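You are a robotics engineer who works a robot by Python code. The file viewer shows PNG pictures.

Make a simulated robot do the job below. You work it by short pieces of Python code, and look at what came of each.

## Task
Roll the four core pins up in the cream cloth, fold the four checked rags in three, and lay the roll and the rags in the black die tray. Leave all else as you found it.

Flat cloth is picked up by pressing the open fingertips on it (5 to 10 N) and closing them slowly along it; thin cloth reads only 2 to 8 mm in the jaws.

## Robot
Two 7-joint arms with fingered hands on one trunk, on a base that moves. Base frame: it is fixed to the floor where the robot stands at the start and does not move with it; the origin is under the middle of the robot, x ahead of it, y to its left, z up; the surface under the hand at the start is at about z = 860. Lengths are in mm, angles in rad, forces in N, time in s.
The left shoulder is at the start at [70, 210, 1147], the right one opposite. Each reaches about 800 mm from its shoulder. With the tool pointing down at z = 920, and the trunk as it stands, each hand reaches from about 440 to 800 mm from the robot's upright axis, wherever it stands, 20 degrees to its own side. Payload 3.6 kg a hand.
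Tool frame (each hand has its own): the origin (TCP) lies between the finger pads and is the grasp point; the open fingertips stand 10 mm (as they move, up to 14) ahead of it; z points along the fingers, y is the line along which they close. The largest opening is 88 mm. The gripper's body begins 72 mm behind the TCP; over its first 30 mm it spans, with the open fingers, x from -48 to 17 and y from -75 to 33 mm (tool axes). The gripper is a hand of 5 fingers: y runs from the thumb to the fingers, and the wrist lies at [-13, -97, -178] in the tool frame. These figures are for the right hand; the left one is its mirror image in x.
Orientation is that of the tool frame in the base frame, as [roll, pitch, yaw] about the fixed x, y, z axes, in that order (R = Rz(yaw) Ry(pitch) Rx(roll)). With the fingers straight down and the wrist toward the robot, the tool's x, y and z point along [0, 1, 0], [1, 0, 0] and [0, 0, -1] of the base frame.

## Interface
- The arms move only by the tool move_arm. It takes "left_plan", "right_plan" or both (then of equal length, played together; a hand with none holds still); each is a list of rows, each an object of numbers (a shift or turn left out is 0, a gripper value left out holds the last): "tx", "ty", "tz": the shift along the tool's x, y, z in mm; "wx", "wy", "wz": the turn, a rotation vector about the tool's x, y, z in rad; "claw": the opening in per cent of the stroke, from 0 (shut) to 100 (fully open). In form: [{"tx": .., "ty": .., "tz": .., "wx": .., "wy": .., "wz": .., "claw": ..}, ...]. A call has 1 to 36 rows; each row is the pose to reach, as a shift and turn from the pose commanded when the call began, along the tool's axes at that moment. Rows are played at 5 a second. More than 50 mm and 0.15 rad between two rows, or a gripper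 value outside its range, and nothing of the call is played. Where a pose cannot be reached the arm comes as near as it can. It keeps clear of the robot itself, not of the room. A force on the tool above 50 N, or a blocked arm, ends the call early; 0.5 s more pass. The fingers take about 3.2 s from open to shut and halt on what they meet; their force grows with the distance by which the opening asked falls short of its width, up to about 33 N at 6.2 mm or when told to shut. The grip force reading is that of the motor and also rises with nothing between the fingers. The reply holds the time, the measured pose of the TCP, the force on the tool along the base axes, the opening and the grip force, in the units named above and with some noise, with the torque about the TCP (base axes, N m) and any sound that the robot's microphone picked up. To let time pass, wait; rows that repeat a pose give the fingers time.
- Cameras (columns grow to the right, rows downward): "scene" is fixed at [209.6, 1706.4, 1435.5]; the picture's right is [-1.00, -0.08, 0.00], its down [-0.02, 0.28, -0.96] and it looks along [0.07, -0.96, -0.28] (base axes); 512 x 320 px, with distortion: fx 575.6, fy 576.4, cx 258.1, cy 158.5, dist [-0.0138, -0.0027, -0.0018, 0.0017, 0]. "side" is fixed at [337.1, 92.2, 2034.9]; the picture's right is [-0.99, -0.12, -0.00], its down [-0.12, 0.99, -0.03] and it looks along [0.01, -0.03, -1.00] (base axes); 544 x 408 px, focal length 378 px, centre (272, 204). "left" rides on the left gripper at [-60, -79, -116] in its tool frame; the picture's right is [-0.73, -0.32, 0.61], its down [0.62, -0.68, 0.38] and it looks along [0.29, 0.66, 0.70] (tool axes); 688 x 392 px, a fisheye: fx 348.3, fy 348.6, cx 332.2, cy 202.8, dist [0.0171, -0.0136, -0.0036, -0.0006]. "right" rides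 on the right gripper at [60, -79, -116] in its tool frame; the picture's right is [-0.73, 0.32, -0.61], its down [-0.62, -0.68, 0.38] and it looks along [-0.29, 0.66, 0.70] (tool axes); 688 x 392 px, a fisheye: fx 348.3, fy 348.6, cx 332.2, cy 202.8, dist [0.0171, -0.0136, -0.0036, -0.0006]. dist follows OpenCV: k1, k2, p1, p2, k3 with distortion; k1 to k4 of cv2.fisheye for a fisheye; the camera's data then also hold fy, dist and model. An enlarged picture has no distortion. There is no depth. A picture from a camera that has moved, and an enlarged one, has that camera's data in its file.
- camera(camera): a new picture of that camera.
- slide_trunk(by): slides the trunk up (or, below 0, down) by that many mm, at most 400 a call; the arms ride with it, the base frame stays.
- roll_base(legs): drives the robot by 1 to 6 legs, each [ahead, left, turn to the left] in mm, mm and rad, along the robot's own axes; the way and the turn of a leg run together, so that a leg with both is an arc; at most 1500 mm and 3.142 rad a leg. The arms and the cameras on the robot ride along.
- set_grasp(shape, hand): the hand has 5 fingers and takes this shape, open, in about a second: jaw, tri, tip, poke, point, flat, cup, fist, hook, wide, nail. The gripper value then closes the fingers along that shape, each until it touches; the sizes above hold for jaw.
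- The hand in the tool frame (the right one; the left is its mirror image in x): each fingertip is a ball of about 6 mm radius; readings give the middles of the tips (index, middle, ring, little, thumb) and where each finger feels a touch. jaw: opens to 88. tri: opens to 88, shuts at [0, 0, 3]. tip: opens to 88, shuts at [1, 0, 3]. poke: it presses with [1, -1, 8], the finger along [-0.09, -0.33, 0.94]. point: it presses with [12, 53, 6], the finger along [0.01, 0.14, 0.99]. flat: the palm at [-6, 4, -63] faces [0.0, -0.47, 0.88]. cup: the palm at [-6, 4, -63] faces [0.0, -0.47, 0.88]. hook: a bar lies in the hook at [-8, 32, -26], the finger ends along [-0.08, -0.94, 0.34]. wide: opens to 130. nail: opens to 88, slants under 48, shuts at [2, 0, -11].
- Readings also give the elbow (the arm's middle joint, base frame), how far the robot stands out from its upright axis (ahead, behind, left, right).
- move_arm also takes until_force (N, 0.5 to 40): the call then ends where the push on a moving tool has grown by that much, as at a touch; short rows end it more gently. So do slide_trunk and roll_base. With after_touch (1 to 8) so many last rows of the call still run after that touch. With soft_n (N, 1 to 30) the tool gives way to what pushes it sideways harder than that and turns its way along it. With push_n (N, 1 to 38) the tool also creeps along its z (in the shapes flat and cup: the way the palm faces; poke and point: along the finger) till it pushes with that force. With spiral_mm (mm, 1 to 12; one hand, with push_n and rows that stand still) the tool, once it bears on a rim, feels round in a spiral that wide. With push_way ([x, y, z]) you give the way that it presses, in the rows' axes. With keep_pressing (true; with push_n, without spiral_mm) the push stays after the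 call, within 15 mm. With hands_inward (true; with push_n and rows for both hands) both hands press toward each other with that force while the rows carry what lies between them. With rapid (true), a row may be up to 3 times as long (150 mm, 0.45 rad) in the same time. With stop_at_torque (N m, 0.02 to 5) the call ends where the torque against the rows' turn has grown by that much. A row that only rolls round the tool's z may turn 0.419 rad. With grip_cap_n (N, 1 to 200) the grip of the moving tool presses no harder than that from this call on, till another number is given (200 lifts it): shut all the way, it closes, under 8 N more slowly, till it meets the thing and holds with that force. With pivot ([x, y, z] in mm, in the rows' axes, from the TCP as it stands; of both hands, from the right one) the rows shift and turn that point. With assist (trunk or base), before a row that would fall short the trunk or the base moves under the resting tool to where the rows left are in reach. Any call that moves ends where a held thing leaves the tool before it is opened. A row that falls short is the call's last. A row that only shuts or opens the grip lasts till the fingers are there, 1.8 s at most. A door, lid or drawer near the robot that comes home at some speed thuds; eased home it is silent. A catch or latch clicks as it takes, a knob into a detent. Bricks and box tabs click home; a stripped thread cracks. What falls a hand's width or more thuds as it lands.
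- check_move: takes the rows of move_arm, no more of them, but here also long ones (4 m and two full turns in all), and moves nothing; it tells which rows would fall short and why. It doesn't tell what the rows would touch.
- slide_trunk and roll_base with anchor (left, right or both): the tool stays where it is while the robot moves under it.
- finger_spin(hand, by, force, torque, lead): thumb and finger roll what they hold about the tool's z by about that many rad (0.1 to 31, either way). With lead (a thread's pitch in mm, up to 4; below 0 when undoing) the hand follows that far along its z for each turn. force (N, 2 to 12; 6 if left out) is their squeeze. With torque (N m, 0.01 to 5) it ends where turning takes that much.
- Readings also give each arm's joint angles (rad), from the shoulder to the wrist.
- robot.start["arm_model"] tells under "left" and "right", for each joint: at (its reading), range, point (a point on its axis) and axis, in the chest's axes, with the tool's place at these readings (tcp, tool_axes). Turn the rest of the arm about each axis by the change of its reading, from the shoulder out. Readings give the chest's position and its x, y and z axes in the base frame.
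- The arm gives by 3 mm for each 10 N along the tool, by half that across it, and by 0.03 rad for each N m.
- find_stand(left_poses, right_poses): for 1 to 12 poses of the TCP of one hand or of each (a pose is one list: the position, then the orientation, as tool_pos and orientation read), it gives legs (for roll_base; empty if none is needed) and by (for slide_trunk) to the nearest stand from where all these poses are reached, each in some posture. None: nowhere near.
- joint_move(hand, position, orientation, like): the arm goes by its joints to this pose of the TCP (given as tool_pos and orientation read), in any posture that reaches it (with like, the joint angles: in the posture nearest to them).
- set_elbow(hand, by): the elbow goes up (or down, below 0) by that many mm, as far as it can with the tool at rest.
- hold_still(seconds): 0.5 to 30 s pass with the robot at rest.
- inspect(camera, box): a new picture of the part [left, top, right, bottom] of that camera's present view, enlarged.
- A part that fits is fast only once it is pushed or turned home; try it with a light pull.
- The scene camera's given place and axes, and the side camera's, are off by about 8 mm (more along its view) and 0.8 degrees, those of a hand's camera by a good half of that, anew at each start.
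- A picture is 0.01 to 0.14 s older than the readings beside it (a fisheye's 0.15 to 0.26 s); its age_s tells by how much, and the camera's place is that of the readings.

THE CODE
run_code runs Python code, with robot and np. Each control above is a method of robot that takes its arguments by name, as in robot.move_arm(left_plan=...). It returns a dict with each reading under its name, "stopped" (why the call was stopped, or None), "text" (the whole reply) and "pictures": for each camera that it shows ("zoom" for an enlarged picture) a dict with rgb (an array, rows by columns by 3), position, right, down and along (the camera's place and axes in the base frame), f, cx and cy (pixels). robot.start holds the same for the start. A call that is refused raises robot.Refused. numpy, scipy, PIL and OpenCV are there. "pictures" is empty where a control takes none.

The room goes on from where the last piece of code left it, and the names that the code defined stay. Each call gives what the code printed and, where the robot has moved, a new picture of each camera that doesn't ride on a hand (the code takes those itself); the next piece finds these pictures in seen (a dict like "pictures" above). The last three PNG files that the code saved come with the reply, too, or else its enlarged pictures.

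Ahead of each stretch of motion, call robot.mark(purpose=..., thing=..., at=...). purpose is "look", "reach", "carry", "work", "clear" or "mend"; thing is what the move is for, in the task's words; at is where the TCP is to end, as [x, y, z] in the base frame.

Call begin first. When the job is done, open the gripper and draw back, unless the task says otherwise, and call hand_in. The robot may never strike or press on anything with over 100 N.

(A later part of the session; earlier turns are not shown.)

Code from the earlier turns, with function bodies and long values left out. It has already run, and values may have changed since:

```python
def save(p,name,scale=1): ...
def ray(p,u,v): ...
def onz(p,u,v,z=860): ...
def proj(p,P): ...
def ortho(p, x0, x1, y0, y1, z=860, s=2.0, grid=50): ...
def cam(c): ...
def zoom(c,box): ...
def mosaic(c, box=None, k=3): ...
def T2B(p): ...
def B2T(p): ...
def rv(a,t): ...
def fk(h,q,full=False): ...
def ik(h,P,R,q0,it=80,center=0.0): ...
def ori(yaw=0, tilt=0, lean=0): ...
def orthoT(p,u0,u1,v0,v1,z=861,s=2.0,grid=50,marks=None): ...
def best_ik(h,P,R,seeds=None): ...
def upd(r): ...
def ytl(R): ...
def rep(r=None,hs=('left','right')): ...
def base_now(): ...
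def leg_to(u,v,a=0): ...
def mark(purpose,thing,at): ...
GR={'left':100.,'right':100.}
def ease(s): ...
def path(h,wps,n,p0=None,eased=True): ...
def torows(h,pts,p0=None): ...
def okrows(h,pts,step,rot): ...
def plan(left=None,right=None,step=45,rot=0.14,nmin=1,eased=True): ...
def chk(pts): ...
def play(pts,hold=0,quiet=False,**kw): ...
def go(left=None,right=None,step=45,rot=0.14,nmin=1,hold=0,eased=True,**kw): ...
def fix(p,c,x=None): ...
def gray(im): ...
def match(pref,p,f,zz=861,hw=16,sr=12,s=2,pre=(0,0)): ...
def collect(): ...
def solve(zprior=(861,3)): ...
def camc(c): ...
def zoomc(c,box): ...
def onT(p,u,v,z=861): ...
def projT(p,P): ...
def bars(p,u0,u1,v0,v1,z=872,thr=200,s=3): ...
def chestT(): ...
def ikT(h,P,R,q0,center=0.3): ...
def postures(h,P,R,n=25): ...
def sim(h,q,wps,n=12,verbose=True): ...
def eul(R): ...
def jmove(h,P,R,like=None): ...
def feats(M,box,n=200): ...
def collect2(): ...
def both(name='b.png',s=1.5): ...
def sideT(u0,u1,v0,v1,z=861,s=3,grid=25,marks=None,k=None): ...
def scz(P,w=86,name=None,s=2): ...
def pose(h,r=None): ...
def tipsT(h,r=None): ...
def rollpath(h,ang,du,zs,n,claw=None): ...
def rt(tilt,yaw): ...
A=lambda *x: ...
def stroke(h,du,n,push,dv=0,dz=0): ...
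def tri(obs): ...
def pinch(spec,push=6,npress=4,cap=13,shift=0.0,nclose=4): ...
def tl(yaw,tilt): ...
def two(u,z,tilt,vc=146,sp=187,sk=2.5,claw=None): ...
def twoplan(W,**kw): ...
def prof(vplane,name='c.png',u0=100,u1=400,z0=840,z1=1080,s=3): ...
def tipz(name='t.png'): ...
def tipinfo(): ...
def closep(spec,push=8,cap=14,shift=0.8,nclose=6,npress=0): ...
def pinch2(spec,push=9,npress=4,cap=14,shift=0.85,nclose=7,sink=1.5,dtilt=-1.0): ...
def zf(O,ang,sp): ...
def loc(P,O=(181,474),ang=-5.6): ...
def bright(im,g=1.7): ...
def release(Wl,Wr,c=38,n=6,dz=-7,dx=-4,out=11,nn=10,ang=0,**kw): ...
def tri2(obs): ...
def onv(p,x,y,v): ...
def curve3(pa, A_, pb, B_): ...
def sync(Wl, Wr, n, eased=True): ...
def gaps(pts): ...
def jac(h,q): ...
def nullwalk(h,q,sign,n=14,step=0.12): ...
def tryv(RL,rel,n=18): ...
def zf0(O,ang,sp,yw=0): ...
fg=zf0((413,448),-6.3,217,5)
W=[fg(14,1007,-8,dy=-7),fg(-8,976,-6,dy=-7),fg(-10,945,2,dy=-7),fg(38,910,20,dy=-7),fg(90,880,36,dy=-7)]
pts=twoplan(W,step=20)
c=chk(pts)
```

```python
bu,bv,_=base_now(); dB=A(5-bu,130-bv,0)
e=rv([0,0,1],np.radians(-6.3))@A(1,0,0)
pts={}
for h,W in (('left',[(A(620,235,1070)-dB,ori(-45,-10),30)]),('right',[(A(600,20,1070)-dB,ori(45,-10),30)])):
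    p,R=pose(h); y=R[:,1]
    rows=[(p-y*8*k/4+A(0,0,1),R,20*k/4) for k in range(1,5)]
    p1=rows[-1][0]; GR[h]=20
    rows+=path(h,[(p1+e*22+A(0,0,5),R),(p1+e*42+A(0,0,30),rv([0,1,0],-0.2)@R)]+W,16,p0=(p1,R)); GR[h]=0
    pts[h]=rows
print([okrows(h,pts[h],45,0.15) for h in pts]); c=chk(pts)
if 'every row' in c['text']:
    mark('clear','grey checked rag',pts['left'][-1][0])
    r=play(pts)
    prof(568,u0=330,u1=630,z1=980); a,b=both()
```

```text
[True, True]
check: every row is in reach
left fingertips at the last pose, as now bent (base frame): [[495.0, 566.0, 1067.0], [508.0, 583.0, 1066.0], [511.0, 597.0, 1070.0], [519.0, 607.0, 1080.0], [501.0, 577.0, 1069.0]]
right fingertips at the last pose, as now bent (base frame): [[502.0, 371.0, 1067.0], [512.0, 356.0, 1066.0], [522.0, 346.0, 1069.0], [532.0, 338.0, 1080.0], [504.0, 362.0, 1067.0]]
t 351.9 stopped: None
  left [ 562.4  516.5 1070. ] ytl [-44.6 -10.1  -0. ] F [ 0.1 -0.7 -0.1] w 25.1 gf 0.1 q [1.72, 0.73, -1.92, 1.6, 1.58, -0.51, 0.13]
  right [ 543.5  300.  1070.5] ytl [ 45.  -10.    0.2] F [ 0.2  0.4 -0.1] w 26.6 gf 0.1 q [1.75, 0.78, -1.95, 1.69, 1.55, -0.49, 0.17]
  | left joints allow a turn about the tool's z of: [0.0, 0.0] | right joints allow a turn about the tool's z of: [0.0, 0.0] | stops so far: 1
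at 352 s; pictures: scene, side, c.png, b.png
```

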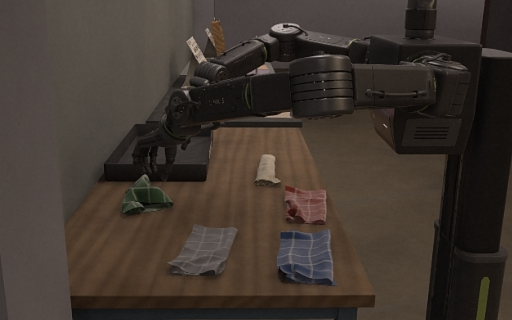

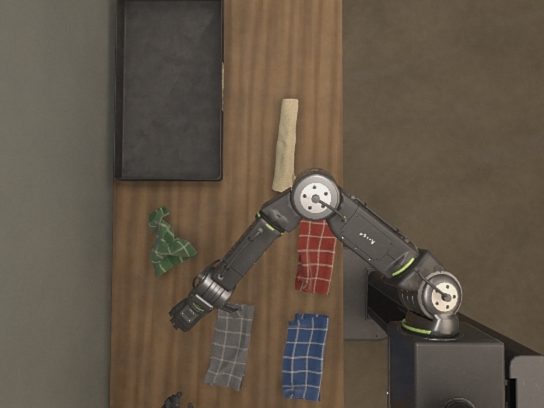

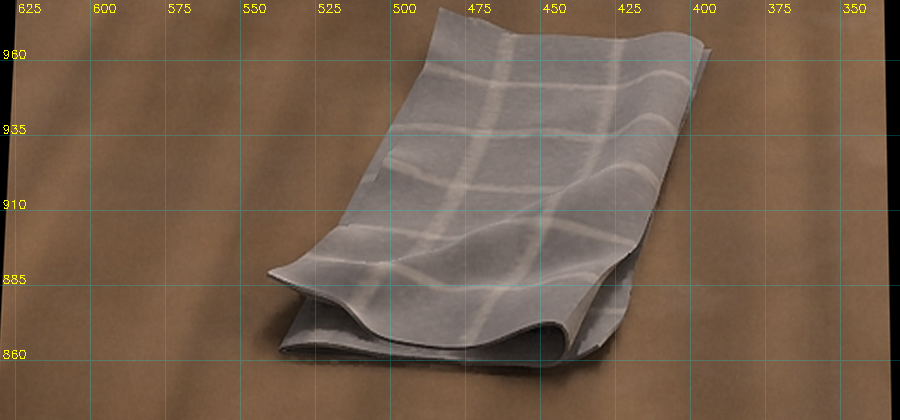

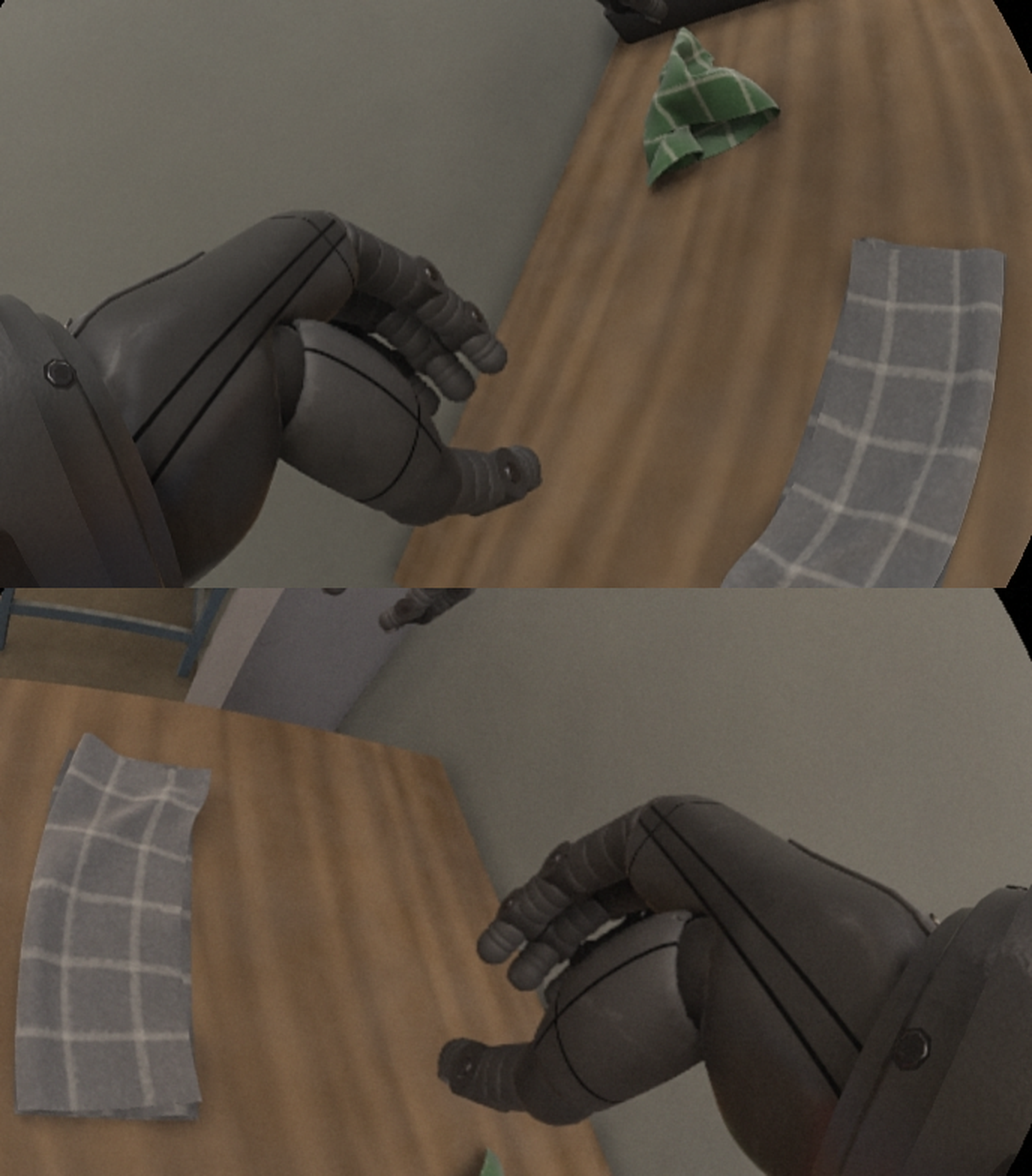

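```python
mark('reach','green checked rag',[620,235,1000])
bu,bv,ba=base_now()
l1=leg_to(bu-2,bv-140,ba); l2=(rv([0,0,1],-ba)@A(4-(bu-2),130-(bv-140),0))
r=upd(robot.roll_base(legs=[l1,[float(l2[0]),float(l2[1]),float(-ba)]])); rep(r); print(base_now())
if r['stopped'] is None:
    r=upd(robot.slide_trunk(by=-70)); rep(r)
a,b=both()
for c_,p_,P,nm in (('left',a,[685,200,880],'t.png'),('right',b,[675,45,880],'d.png')):
    uv=projT(p_,[P])[0]; print(uv)
    l=np.clip(uv[0]-80,0,688-160); t=np.clip(uv[1]-80,0,392-160)
    z=zoomc(c_,[l,t,l+160,t+160]); save(bright(z['rgb'],1.8),nm,1.5)
    if c_=='left': zl=z
    else: zr=z
```

```text
t 355.1 stopped: None
  left [ 615.9  230.6 1070.1] ytl [-45.  -10.1  -0. ] F [ 0.2 -0.4 -0.8] w 25.2 gf 0.1 q [1.72, 0.73, -1.92, 1.61, 1.58, -0.51, 0.13]
  right [ 595.6   13.8 1070.2] ytl [ 44.6 -10.    0.2] F [ 0.1  0.5 -0.3] w 26.6 gf 0.1 q [1.75, 0.78, -1.95, 1.69, 1.55, -0.49, 0.17]
  | stops so far: 1
(np.float64(5.848694036882533), np.float64(129.80155152409748), np.float64(-0.0066647467459243215))
t 356.5 stopped: None
  left [ 615.9  230.2 1000.4] ytl [-45.  -10.1  -0. ] F [ 0.2 -0.2 -0.8] w 25.2 gf 0.0 q [1.72, 0.73, -1.91, 1.61, 1.58, -0.51, 0.13]
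  right [ 595.3   12.8 1000.8] ytl [ 44.6 -10.1   0.2] F [-0.1  0.8  0.7] w 26.6 gf 0.1 q [1.76, 0.78, -1.95, 1.69, 1.55, -0.49, 0.17]
  | stops so far: 1
[378.1 281.9]
[286.1 275.5]
at 357 s; pictures: scene, side, b.png, t.png, d.png
```

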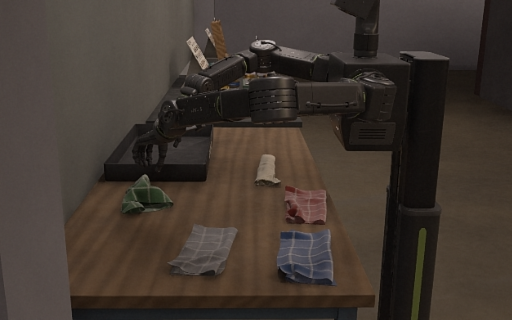

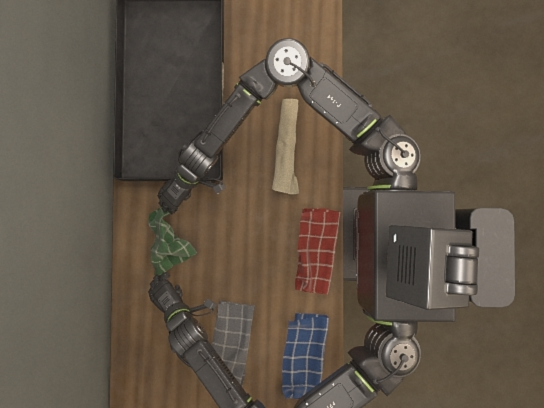

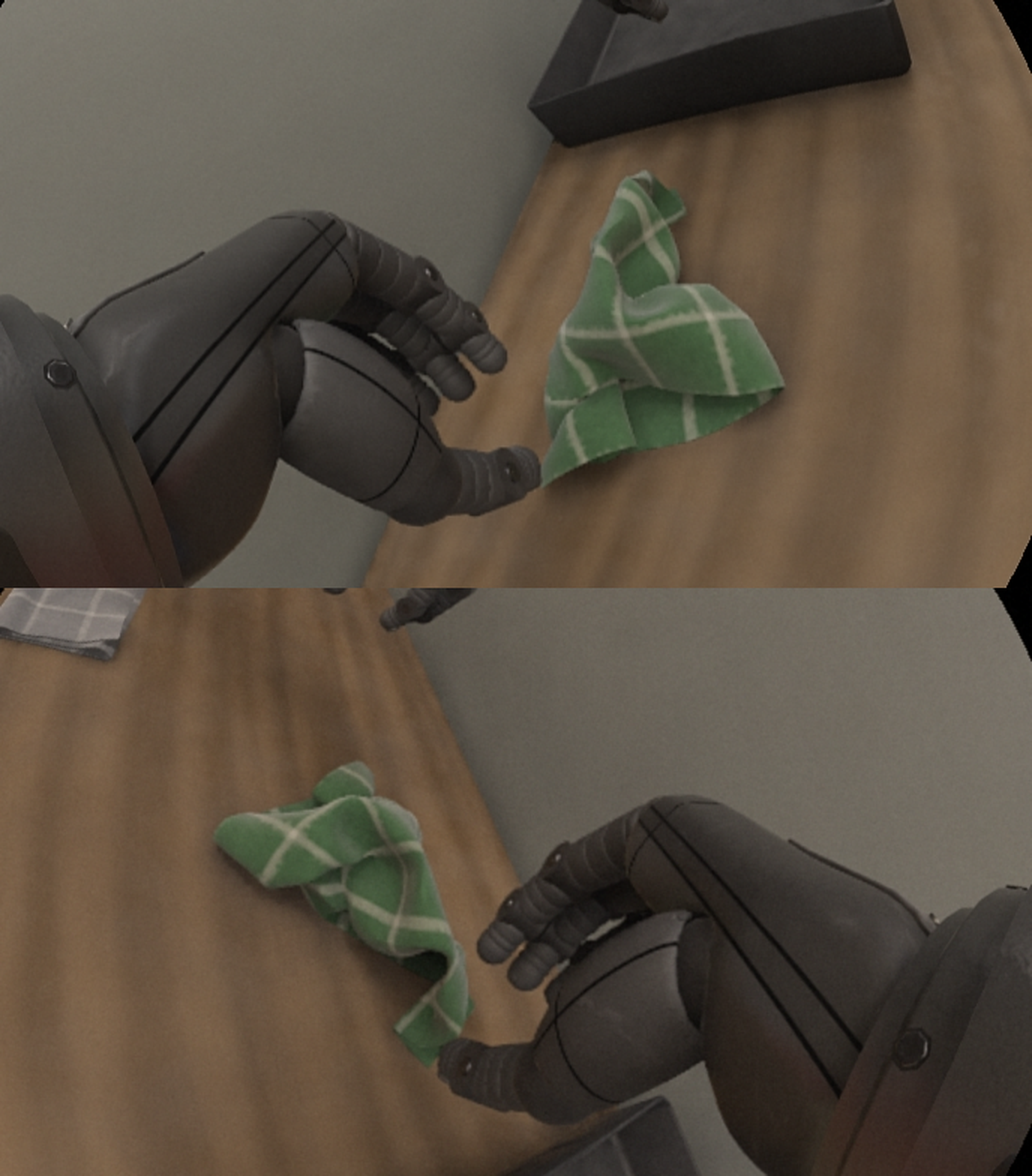

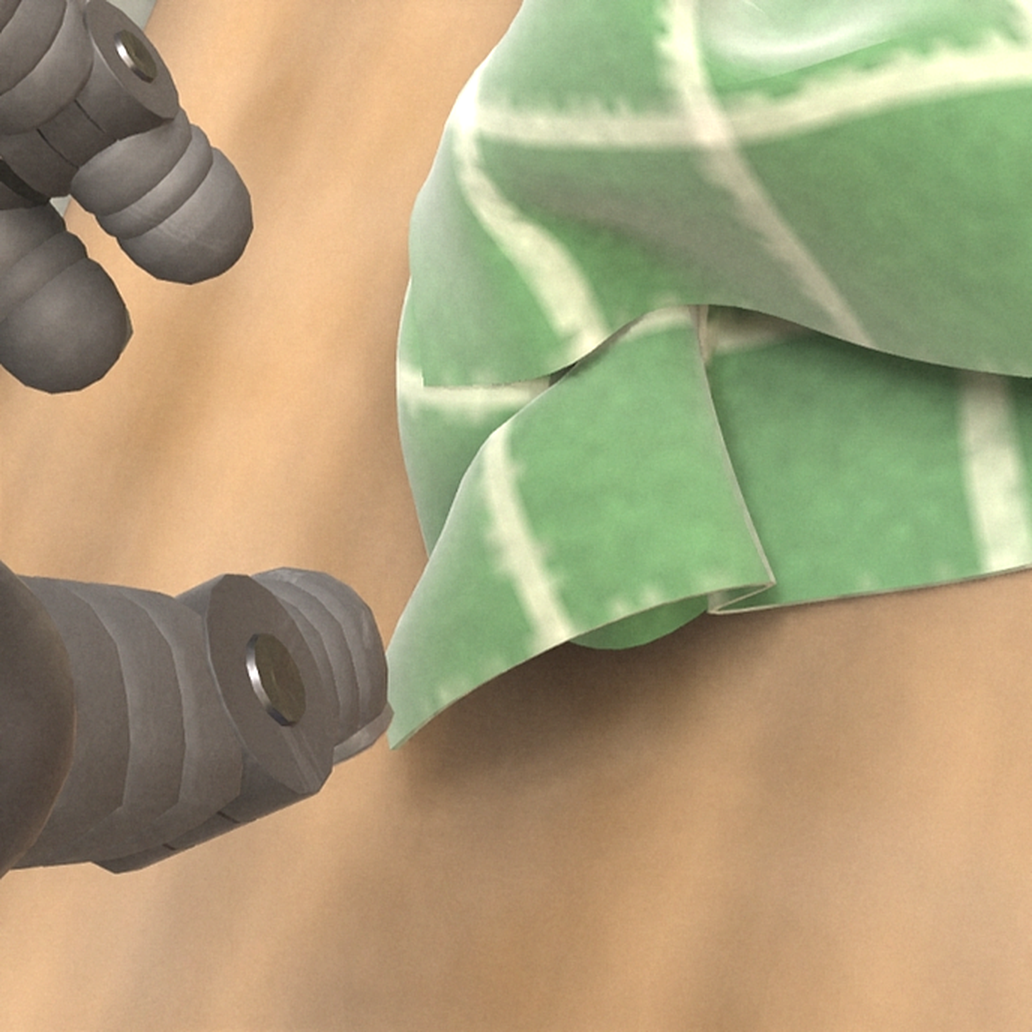

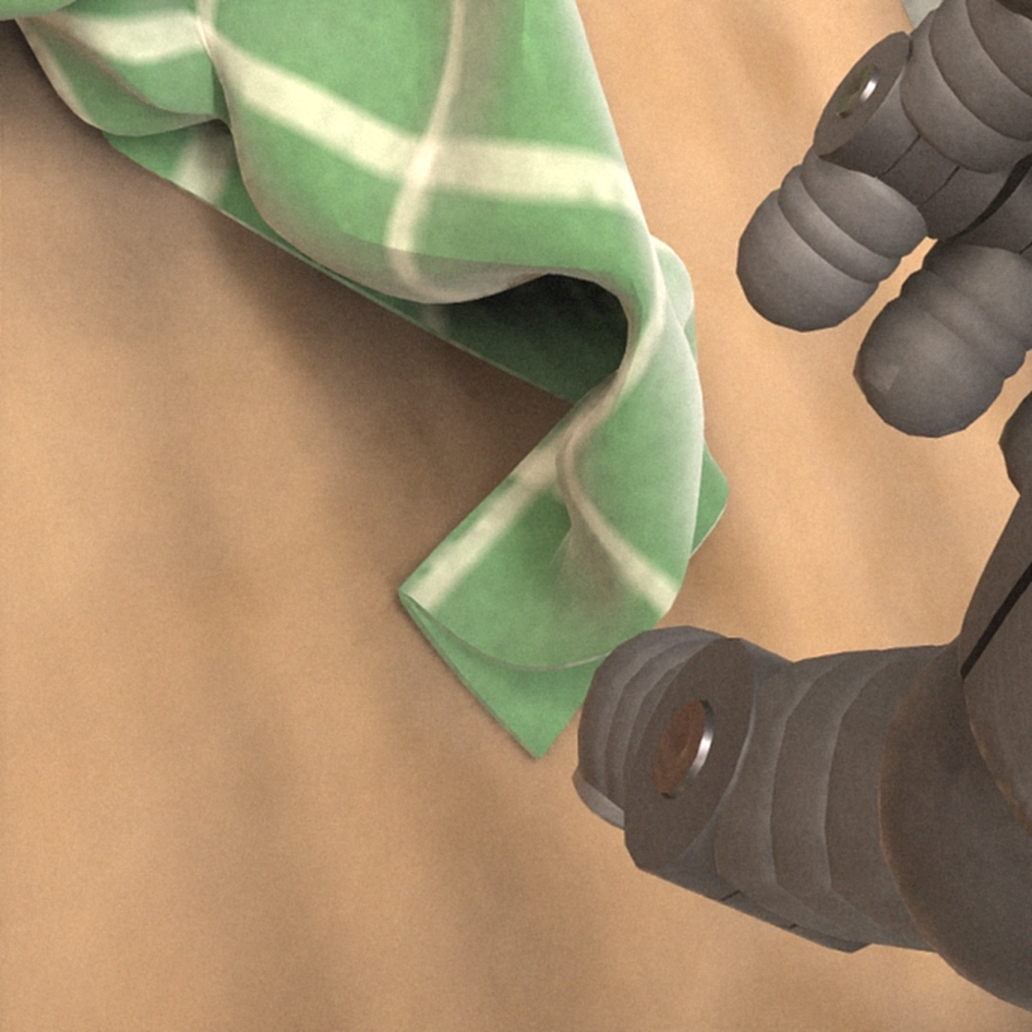

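```python
zs=scz([670,200,875],86); save(bright(zs['rgb'],2.2),'c.png',2)
zt=zoomc('side',[130,230,220,298]); save(bright(zt['rgb'],1.7),'s.png',2)
zr2=zoomc('right',[180,90,295,200]); save(bright(zr2['rgb'],1.8),'d.png',1.5)
```

```text
at 357 s; pictures: c.png, s.png, d.png
```

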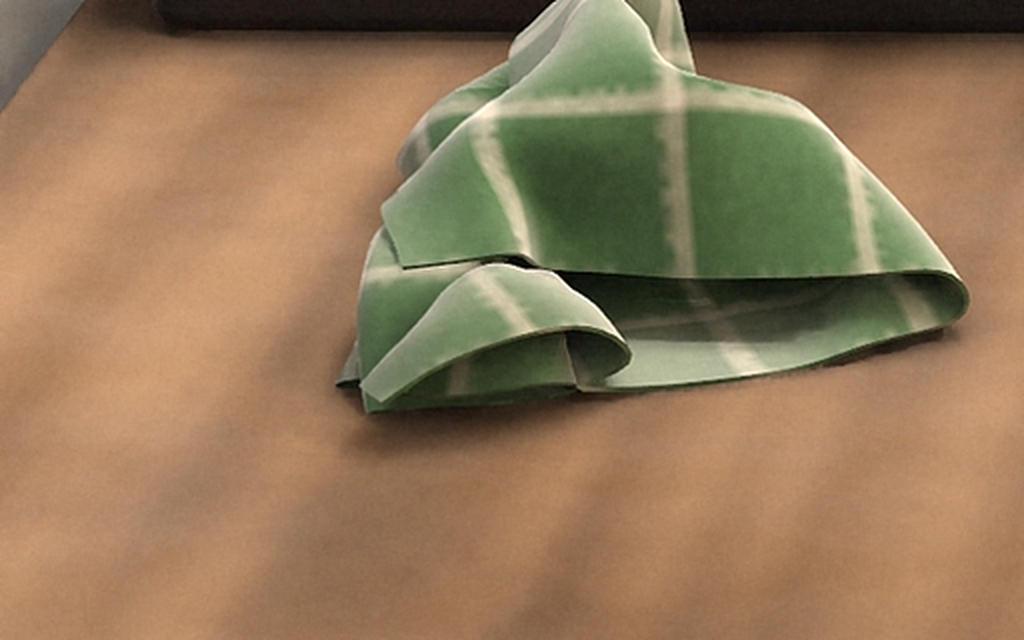

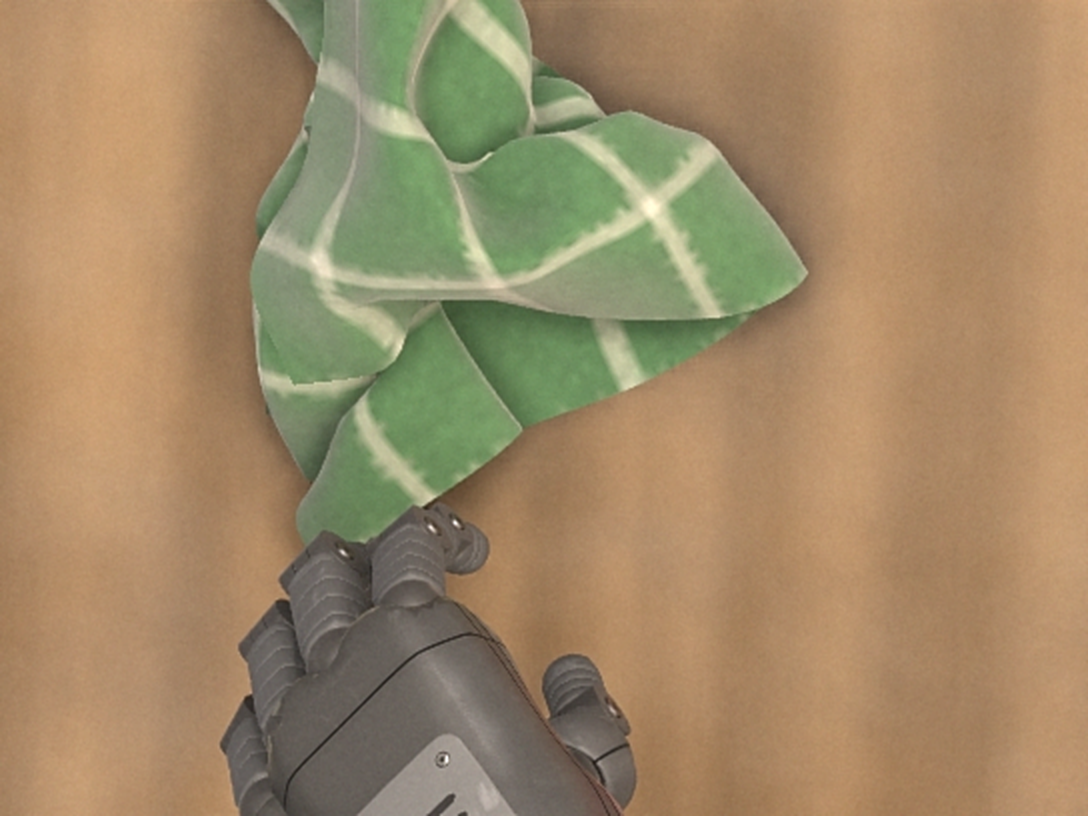

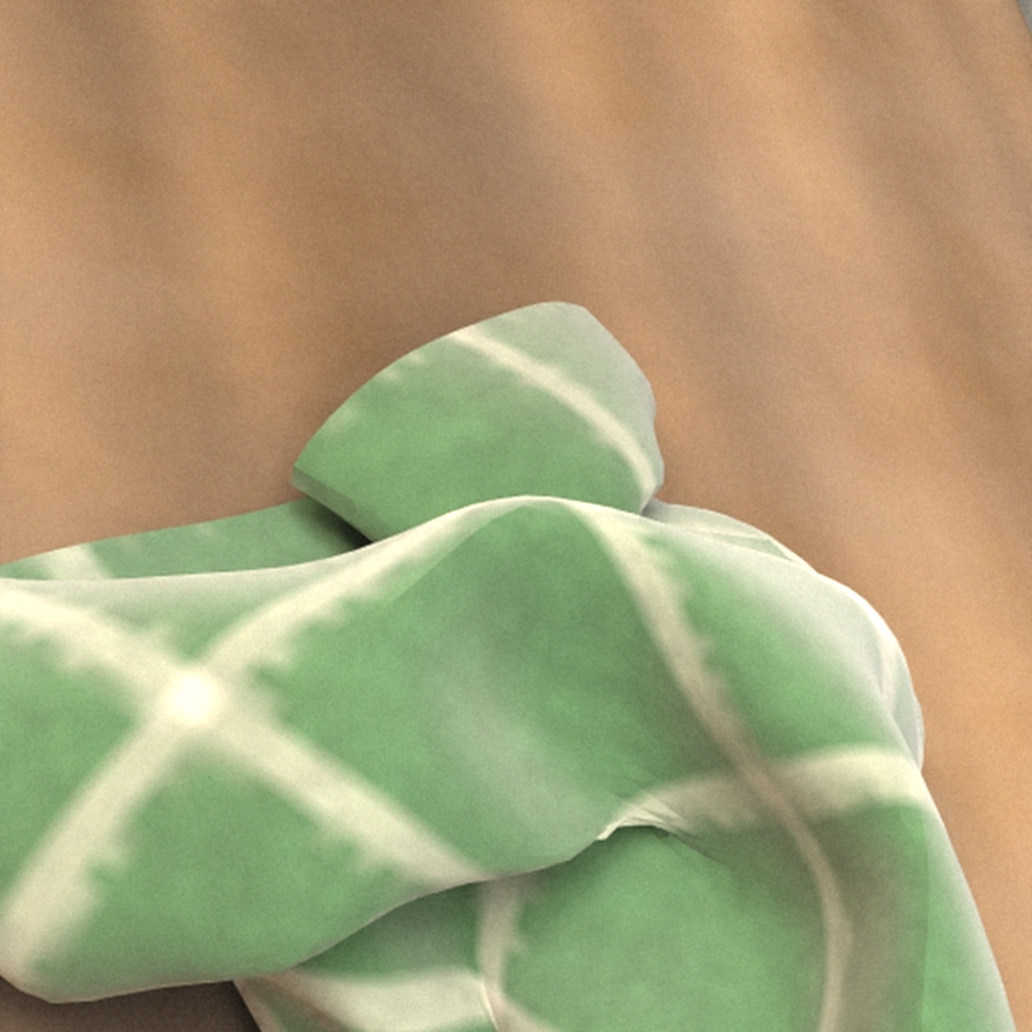

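```python
G2=tri2([(zl,(393/1.5,748/1.5)),(zs,(384/2,402/2))])
La=tri2([(zl,(556/1.5,644/1.5)),(zs,(527/2,333/2)),(zt,(428/2,502/2)),(zr2,(460/1.5,330/1.5))])
Sa=tri2([(zl,(497/1.5,432/1.5)),(zs,(478/2,272/2)),(zt,(358/2,400/2))])
Lb=tri2([(zl,(773/1.5,583/1.5)),(zt,(521/2,430/2)),(zs,(630/2,352/2))])
S1=tri2([(zs,(360/2,385/2)),(zt,(298/2,520/2))])
G3=tri2([(zl,(423/1.5,385/1.5)),(zs,(403/2,267/2)),(zt,(293/2,385/2))])
U=tri2([(zs,(367/2,412/2)),(zt,(312/2,480/2))])
print('L edge'); curve3(zl,np.array([(440,712),(490,675)])/1.5,zs,np.array([(384,402),(420,378),(470,352),(527,333)])/2)
```

```text
[693.1 238.5 871. ] [[-1.1, -0.5], [0.6, 0.4]]
[665.3 218.6 879.2] [[1.7, -6.4], [-1.6, 1.9], [-0.7, -1.0], [-5.8, -8.7]]
[680.6 193.7 885.4] [[2.8, -5.5], [-1.9, 0.3], [1.3, 2.1]]
[644.  202.7 869. ] [[-2.2, -4.6], [0.3, 1.1], [0.8, 1.1]]
[700.9 225.2 870. ] [[0.8, 0.2], [-0.5, 0.1]]
[697.7 189.3 884.9] [[-0.2, -2.4], [-0.1, 0.5], [0.4, 0.7]]
[701.1 216.4 859.9] [[1.8, 0.5], [-1.5, 0.2]]
L edge
[681.9 232.5 877. ] 0.1
[674.1 226.1 879.1] 0.1
at 357 s; pictures: none, as the robot has not moved
```

```python
RG=ori(-15,-12); PG=A(688,222.5,877)
pts=plan(left=[(PG+A(-8,3,50),RG,46),(PG,RG,48)],step=24); c=chk(pts)
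if 'every row' in c['text']:
    mark('reach','green checked rag',PG)
    r=play(pts,hold=1); print(tipsT('left'))
    zl=zoomc('left',[270,170,470,360]); save(bright(zl['rgb'],1.8),'t.png',1.5)
    zs=scz([670,200,875],86); save(bright(zs['rgb'],2.2),'c.png',2)
```

```text
check: every row is in reach
left fingertips at the last pose, as now bent (base frame): [[676.0, 293.0, 877.0], [678.0, 308.0, 878.0], [679.0, 321.0, 881.0], [680.0, 334.0, 891.0], [639.0, 304.0, 870.0]]
t 359.0 stopped: None
  left [687.9 221.8 876.6] ytl [-15.  -12.2  -0.1] F [-0.3 -0.3 -0.4] w 40.9 gf 0.1 q [1.42, 0.46, -1.88, 1.26, 0.68, -0.57, 1.18]
  | left joints allow a turn about the tool's z of: [0.175, -1.571] | stops so far: 1
[[712.7 210.1 878.5]
 [717.1 223.4 880. ]
 [718.2 236.8 882.4]
 [722.5 249.9 891.5]
 [662.5 230.2 868.7]]
at 359 s; pictures: scene, side, t.png, c.png
```

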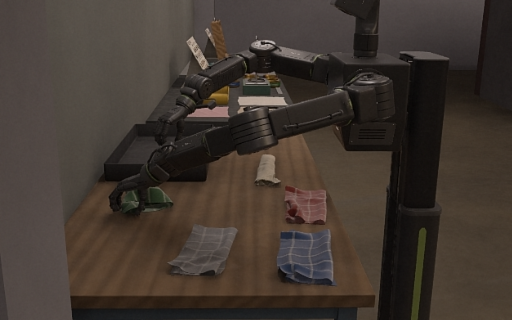

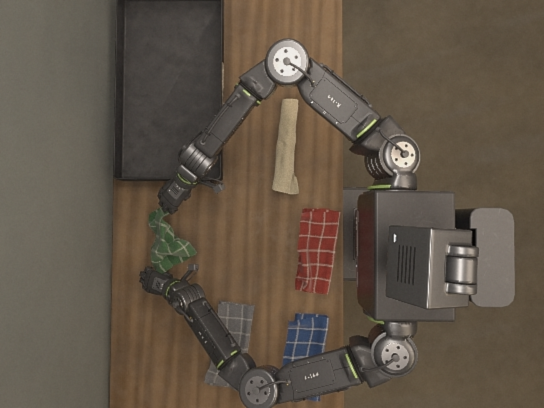

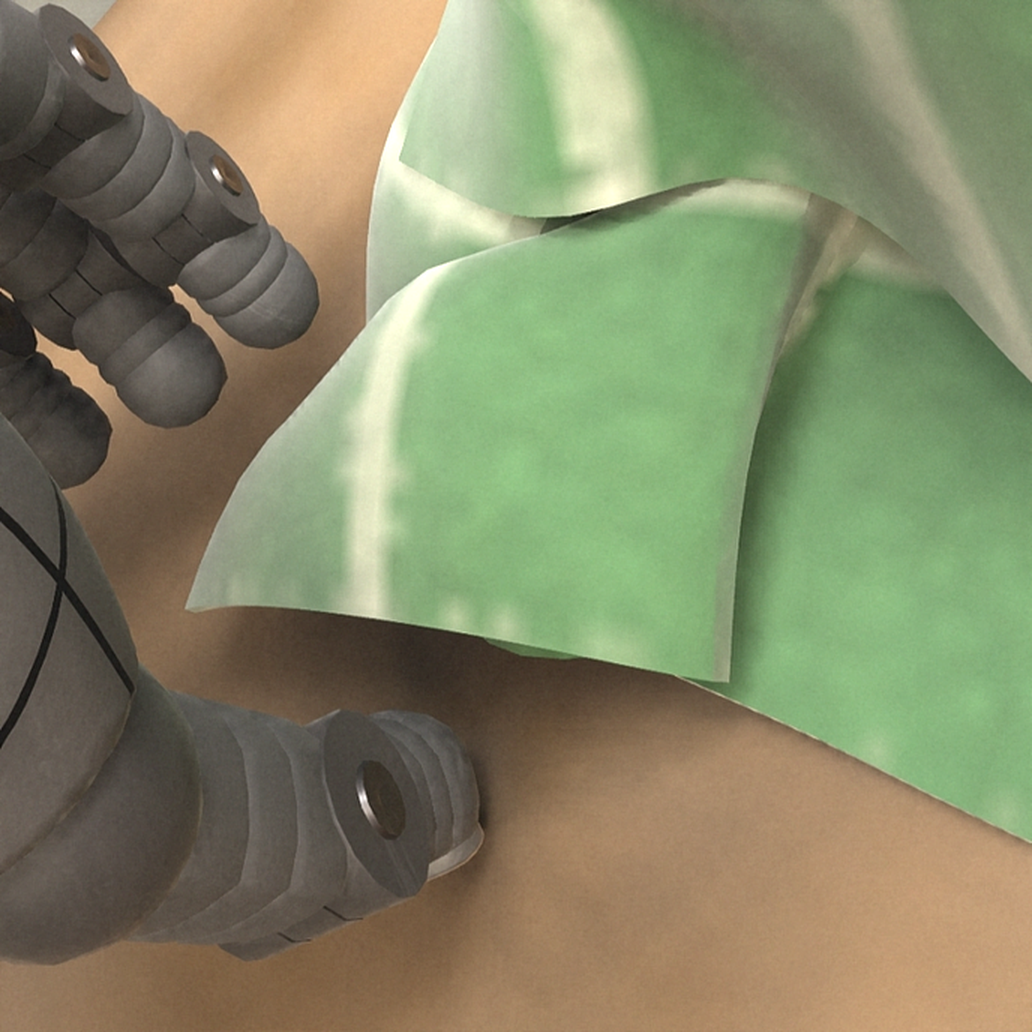

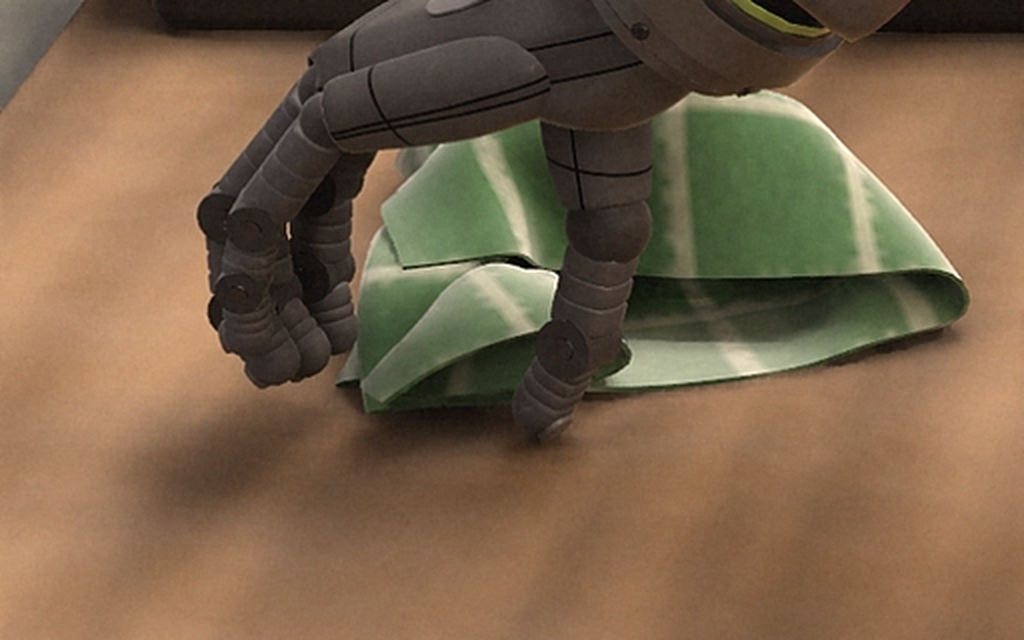

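```python
p,R=pose('left'); P=A(688,223.5,876.5)
r=play({'left':[(P,RG,c) for c in (41,34,27,20,13,6,0)]},hold=3,grip_cap_n=14); print(tipsT('left'))
zl=zoomc('left',[270,170,470,360]); save(bright(zl['rgb'],1.8),'t.png',1.5)
zs=scz([670,200,875],86); save(bright(zs['rgb'],2.2),'c.png',2)
```

```text
t 362.4 stopped: None
  left [688.4 223.6 876.7] ytl [-15.1 -12.    0.4] F [ 0.3 -0.4 -0.3] w 6.8 gf 14.0 q [1.42, 0.46, -1.88, 1.26, 0.69, -0.58, 1.17]
  | left_mean force: [0.33, -0.38, -0.27] | right_mean force: [0.38, 0.37, 0.33] | left joints allow a turn about the tool's z of: [0.175, -1.571] | stops so far: 1
[[695.3 216.8 875.3]
 [699.6 229.3 875.4]
 [699.7 244.8 877.6]
 [700.8 258.3 887.8]
 [687.1 223.3 877.6]]
at 362 s; pictures: scene, side, t.png, c.png
```

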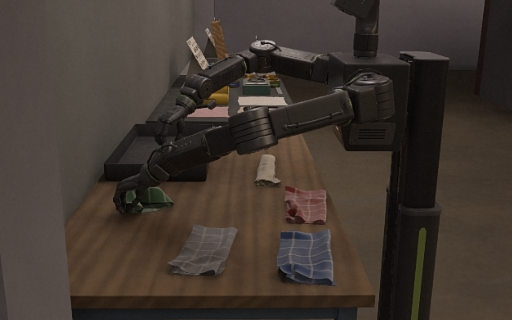

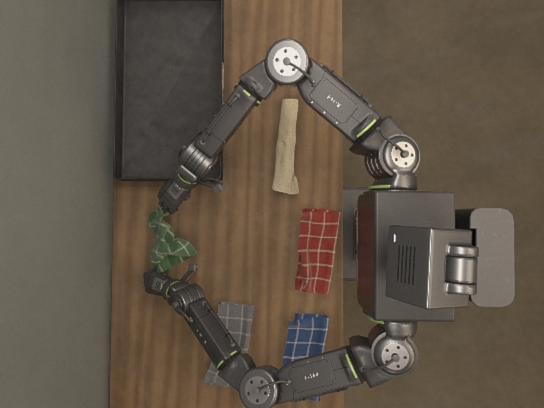

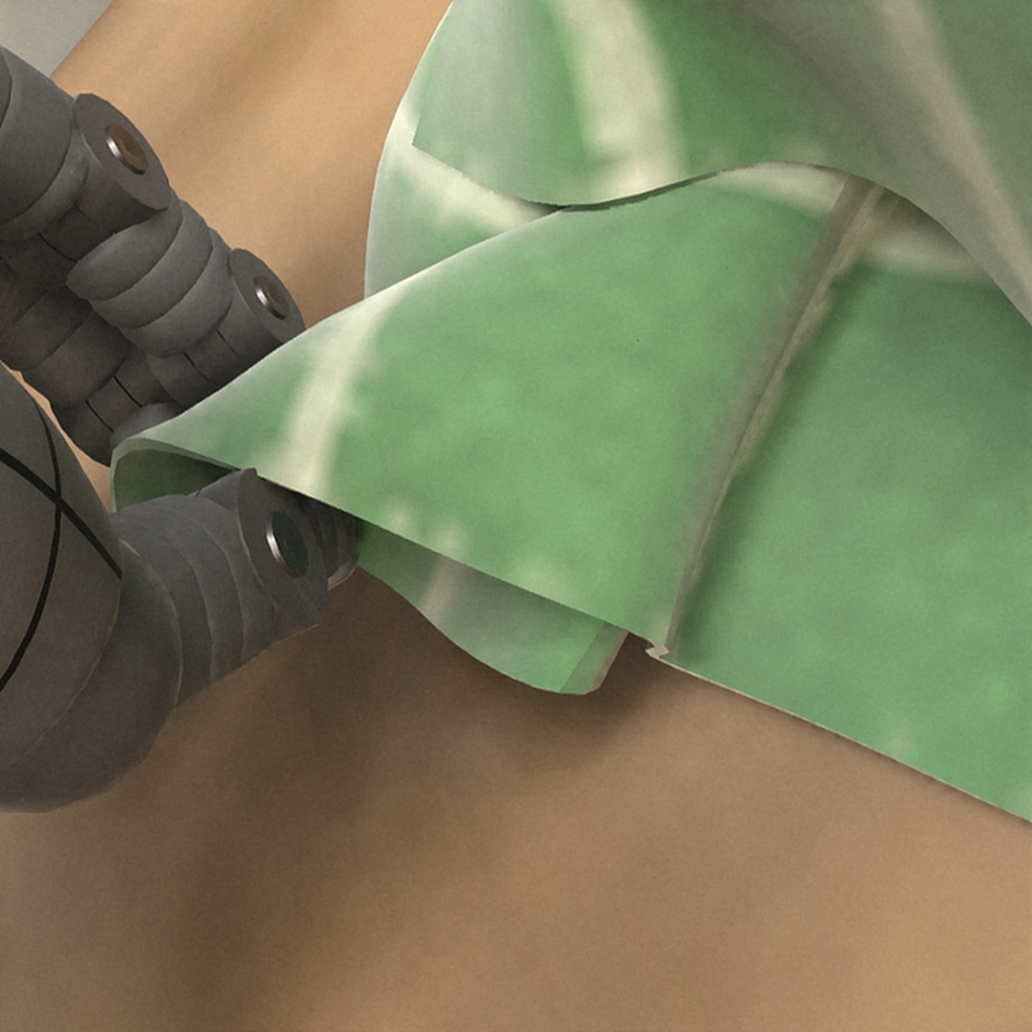

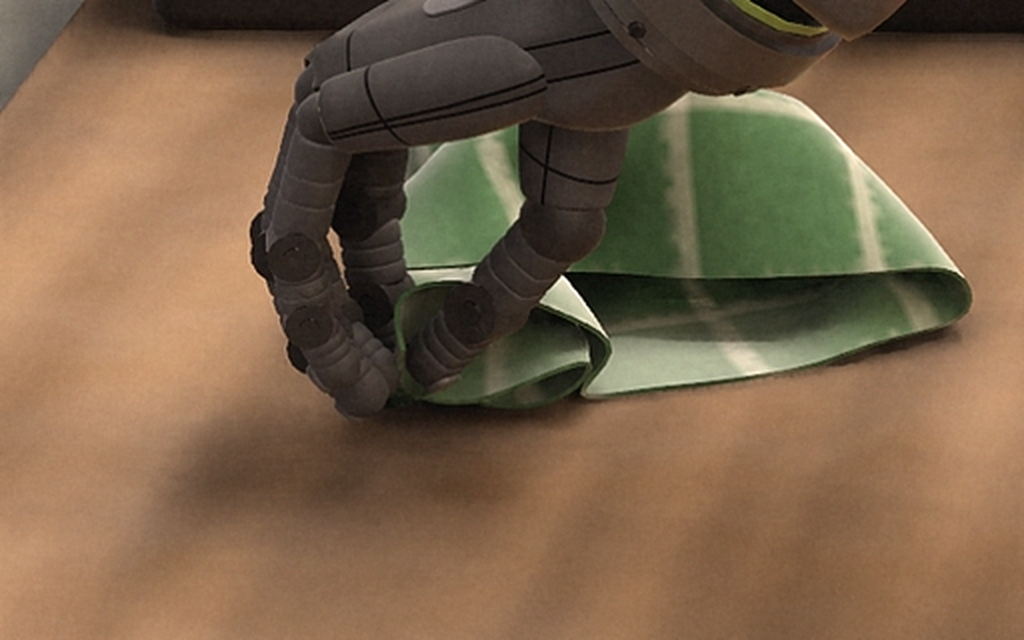

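```python
Wl=[(A(680,222,915),ori(-15,-8)),(A(640,215,1020),ori(-22,-5)),(A(570,205,1130),ori(-40,-12)),(A(520,200,1195),ori(-55,-25))]
Wr=[(A(500,-10,1030),ori(30,0,55),40)]
pts=plan(left=Wl,right=Wr,step=34); print(len(pts['left'])); c=chk(pts)
if 'every row' in c['text']:
    mark('work','green checked rag: lift by a corner to open it out',Wl[-1][0]+A(0,0,95))
    r=play(pts)
    if r['stopped'] is None:
        r=upd(robot.slide_trunk(by=95)); rep(r)
    a,b=both()
    zs=zoomc('scene',[90,40,380,221]); save(bright(zs['rgb'],2.4),'c.png',2)
```

```text
16
check: every row is in reach
left fingertips at the last pose, as now bent (base frame): [[496.0, 251.0, 1197.0], [507.0, 260.0, 1197.0], [514.0, 273.0, 1198.0], [522.0, 284.0, 1207.0], [492.0, 261.0, 1196.0]]
right fingertips at the last pose, as now bent (base frame): [[509.0, 65.0, 1032.0], [514.0, 58.0, 1021.0], [520.0, 50.0, 1010.0], [531.0, 38.0, 1006.0], [480.0, 39.0, 1028.0]]
t 367.0 stopped: None
  left [ 521.3  201.1 1195.5] ytl [-54.9 -25.2  -0.4] F [ 0.7 -1.3 -2.3] w 6.1 gf 13.8 q [1.93, 0.97, -1.62, 1.98, 1.76, -0.63, 0.12]
  right [ 499.1   -9.6 1030.2] ytl [30.  -0.3 55.1] F [ 0.8  0.6 -0.2] w 34.9 gf 0.0 q [1.4, 1.07, -1.58, 1.71, 2.5, -0.74, -0.09]
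  | left joints allow a turn about the tool's z of: [1.396, -2.793] | right joints allow a turn about the tool's z of: [2.094, -1.047] | stops so far: 1
t 369.2 stopped: None
  left [ 522.2  200.8 1290.6] ytl [-54.9 -25.1  -0.4] F [ 0.6 -1.3 -2. ] w 6.1 gf 13.6 q [1.93, 0.97, -1.63, 1.97, 1.76, -0.63, 0.11]
  right [ 500.    -9.8 1124.3] ytl [29.9 -0.3 55.1] F [-0.2  0.1  1. ] w 34.9 gf 0.1 q [1.43, 1.07, -1.62, 1.71, 2.52, -0.73, -0.11]
  | stops so far: 1
at 371 s; pictures: scene, side, b.png, c.png
```

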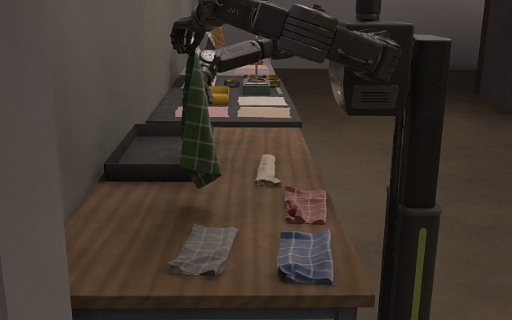

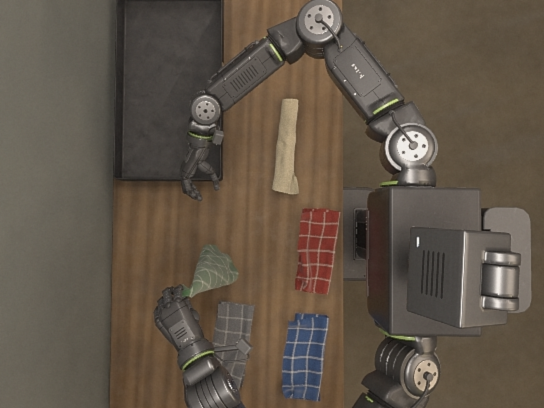

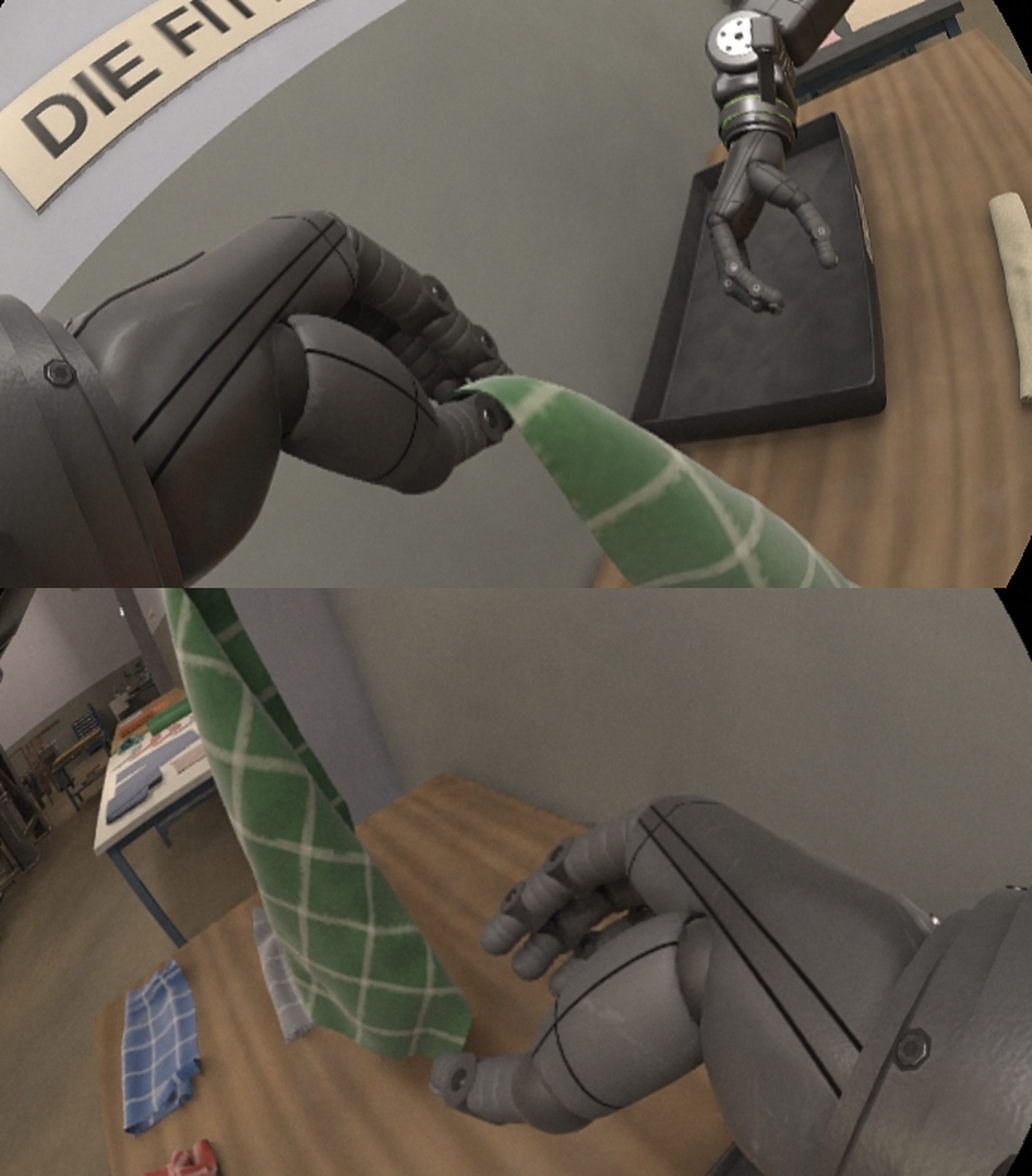

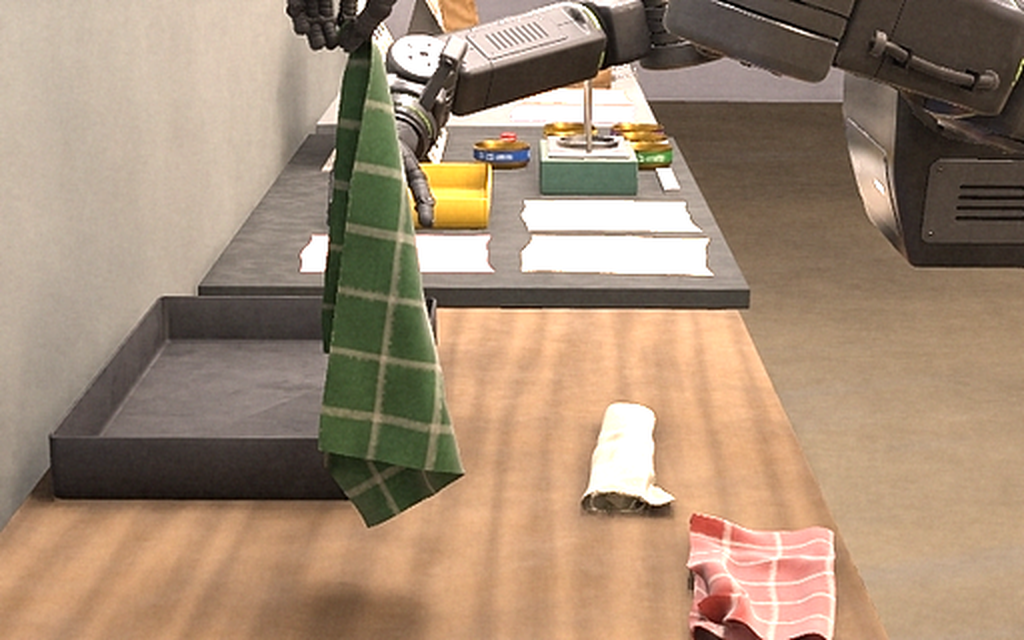

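```python
mo=fix(mosaic('scene',[160,45,250,195],5),'scene'); save(bright(mo['rgb'],2.6),'c.png',1.5)
zr=zoomc('right',[100,0,330,230]); save(bright(zr['rgb'],2.0),'t.png',1.5)
zt=zoomc('side',[165,235,255,305]); save(bright(zt['rgb'],1.7),'s.png',2)
```

```text
at 375 s; pictures: c.png, t.png, s.png
```

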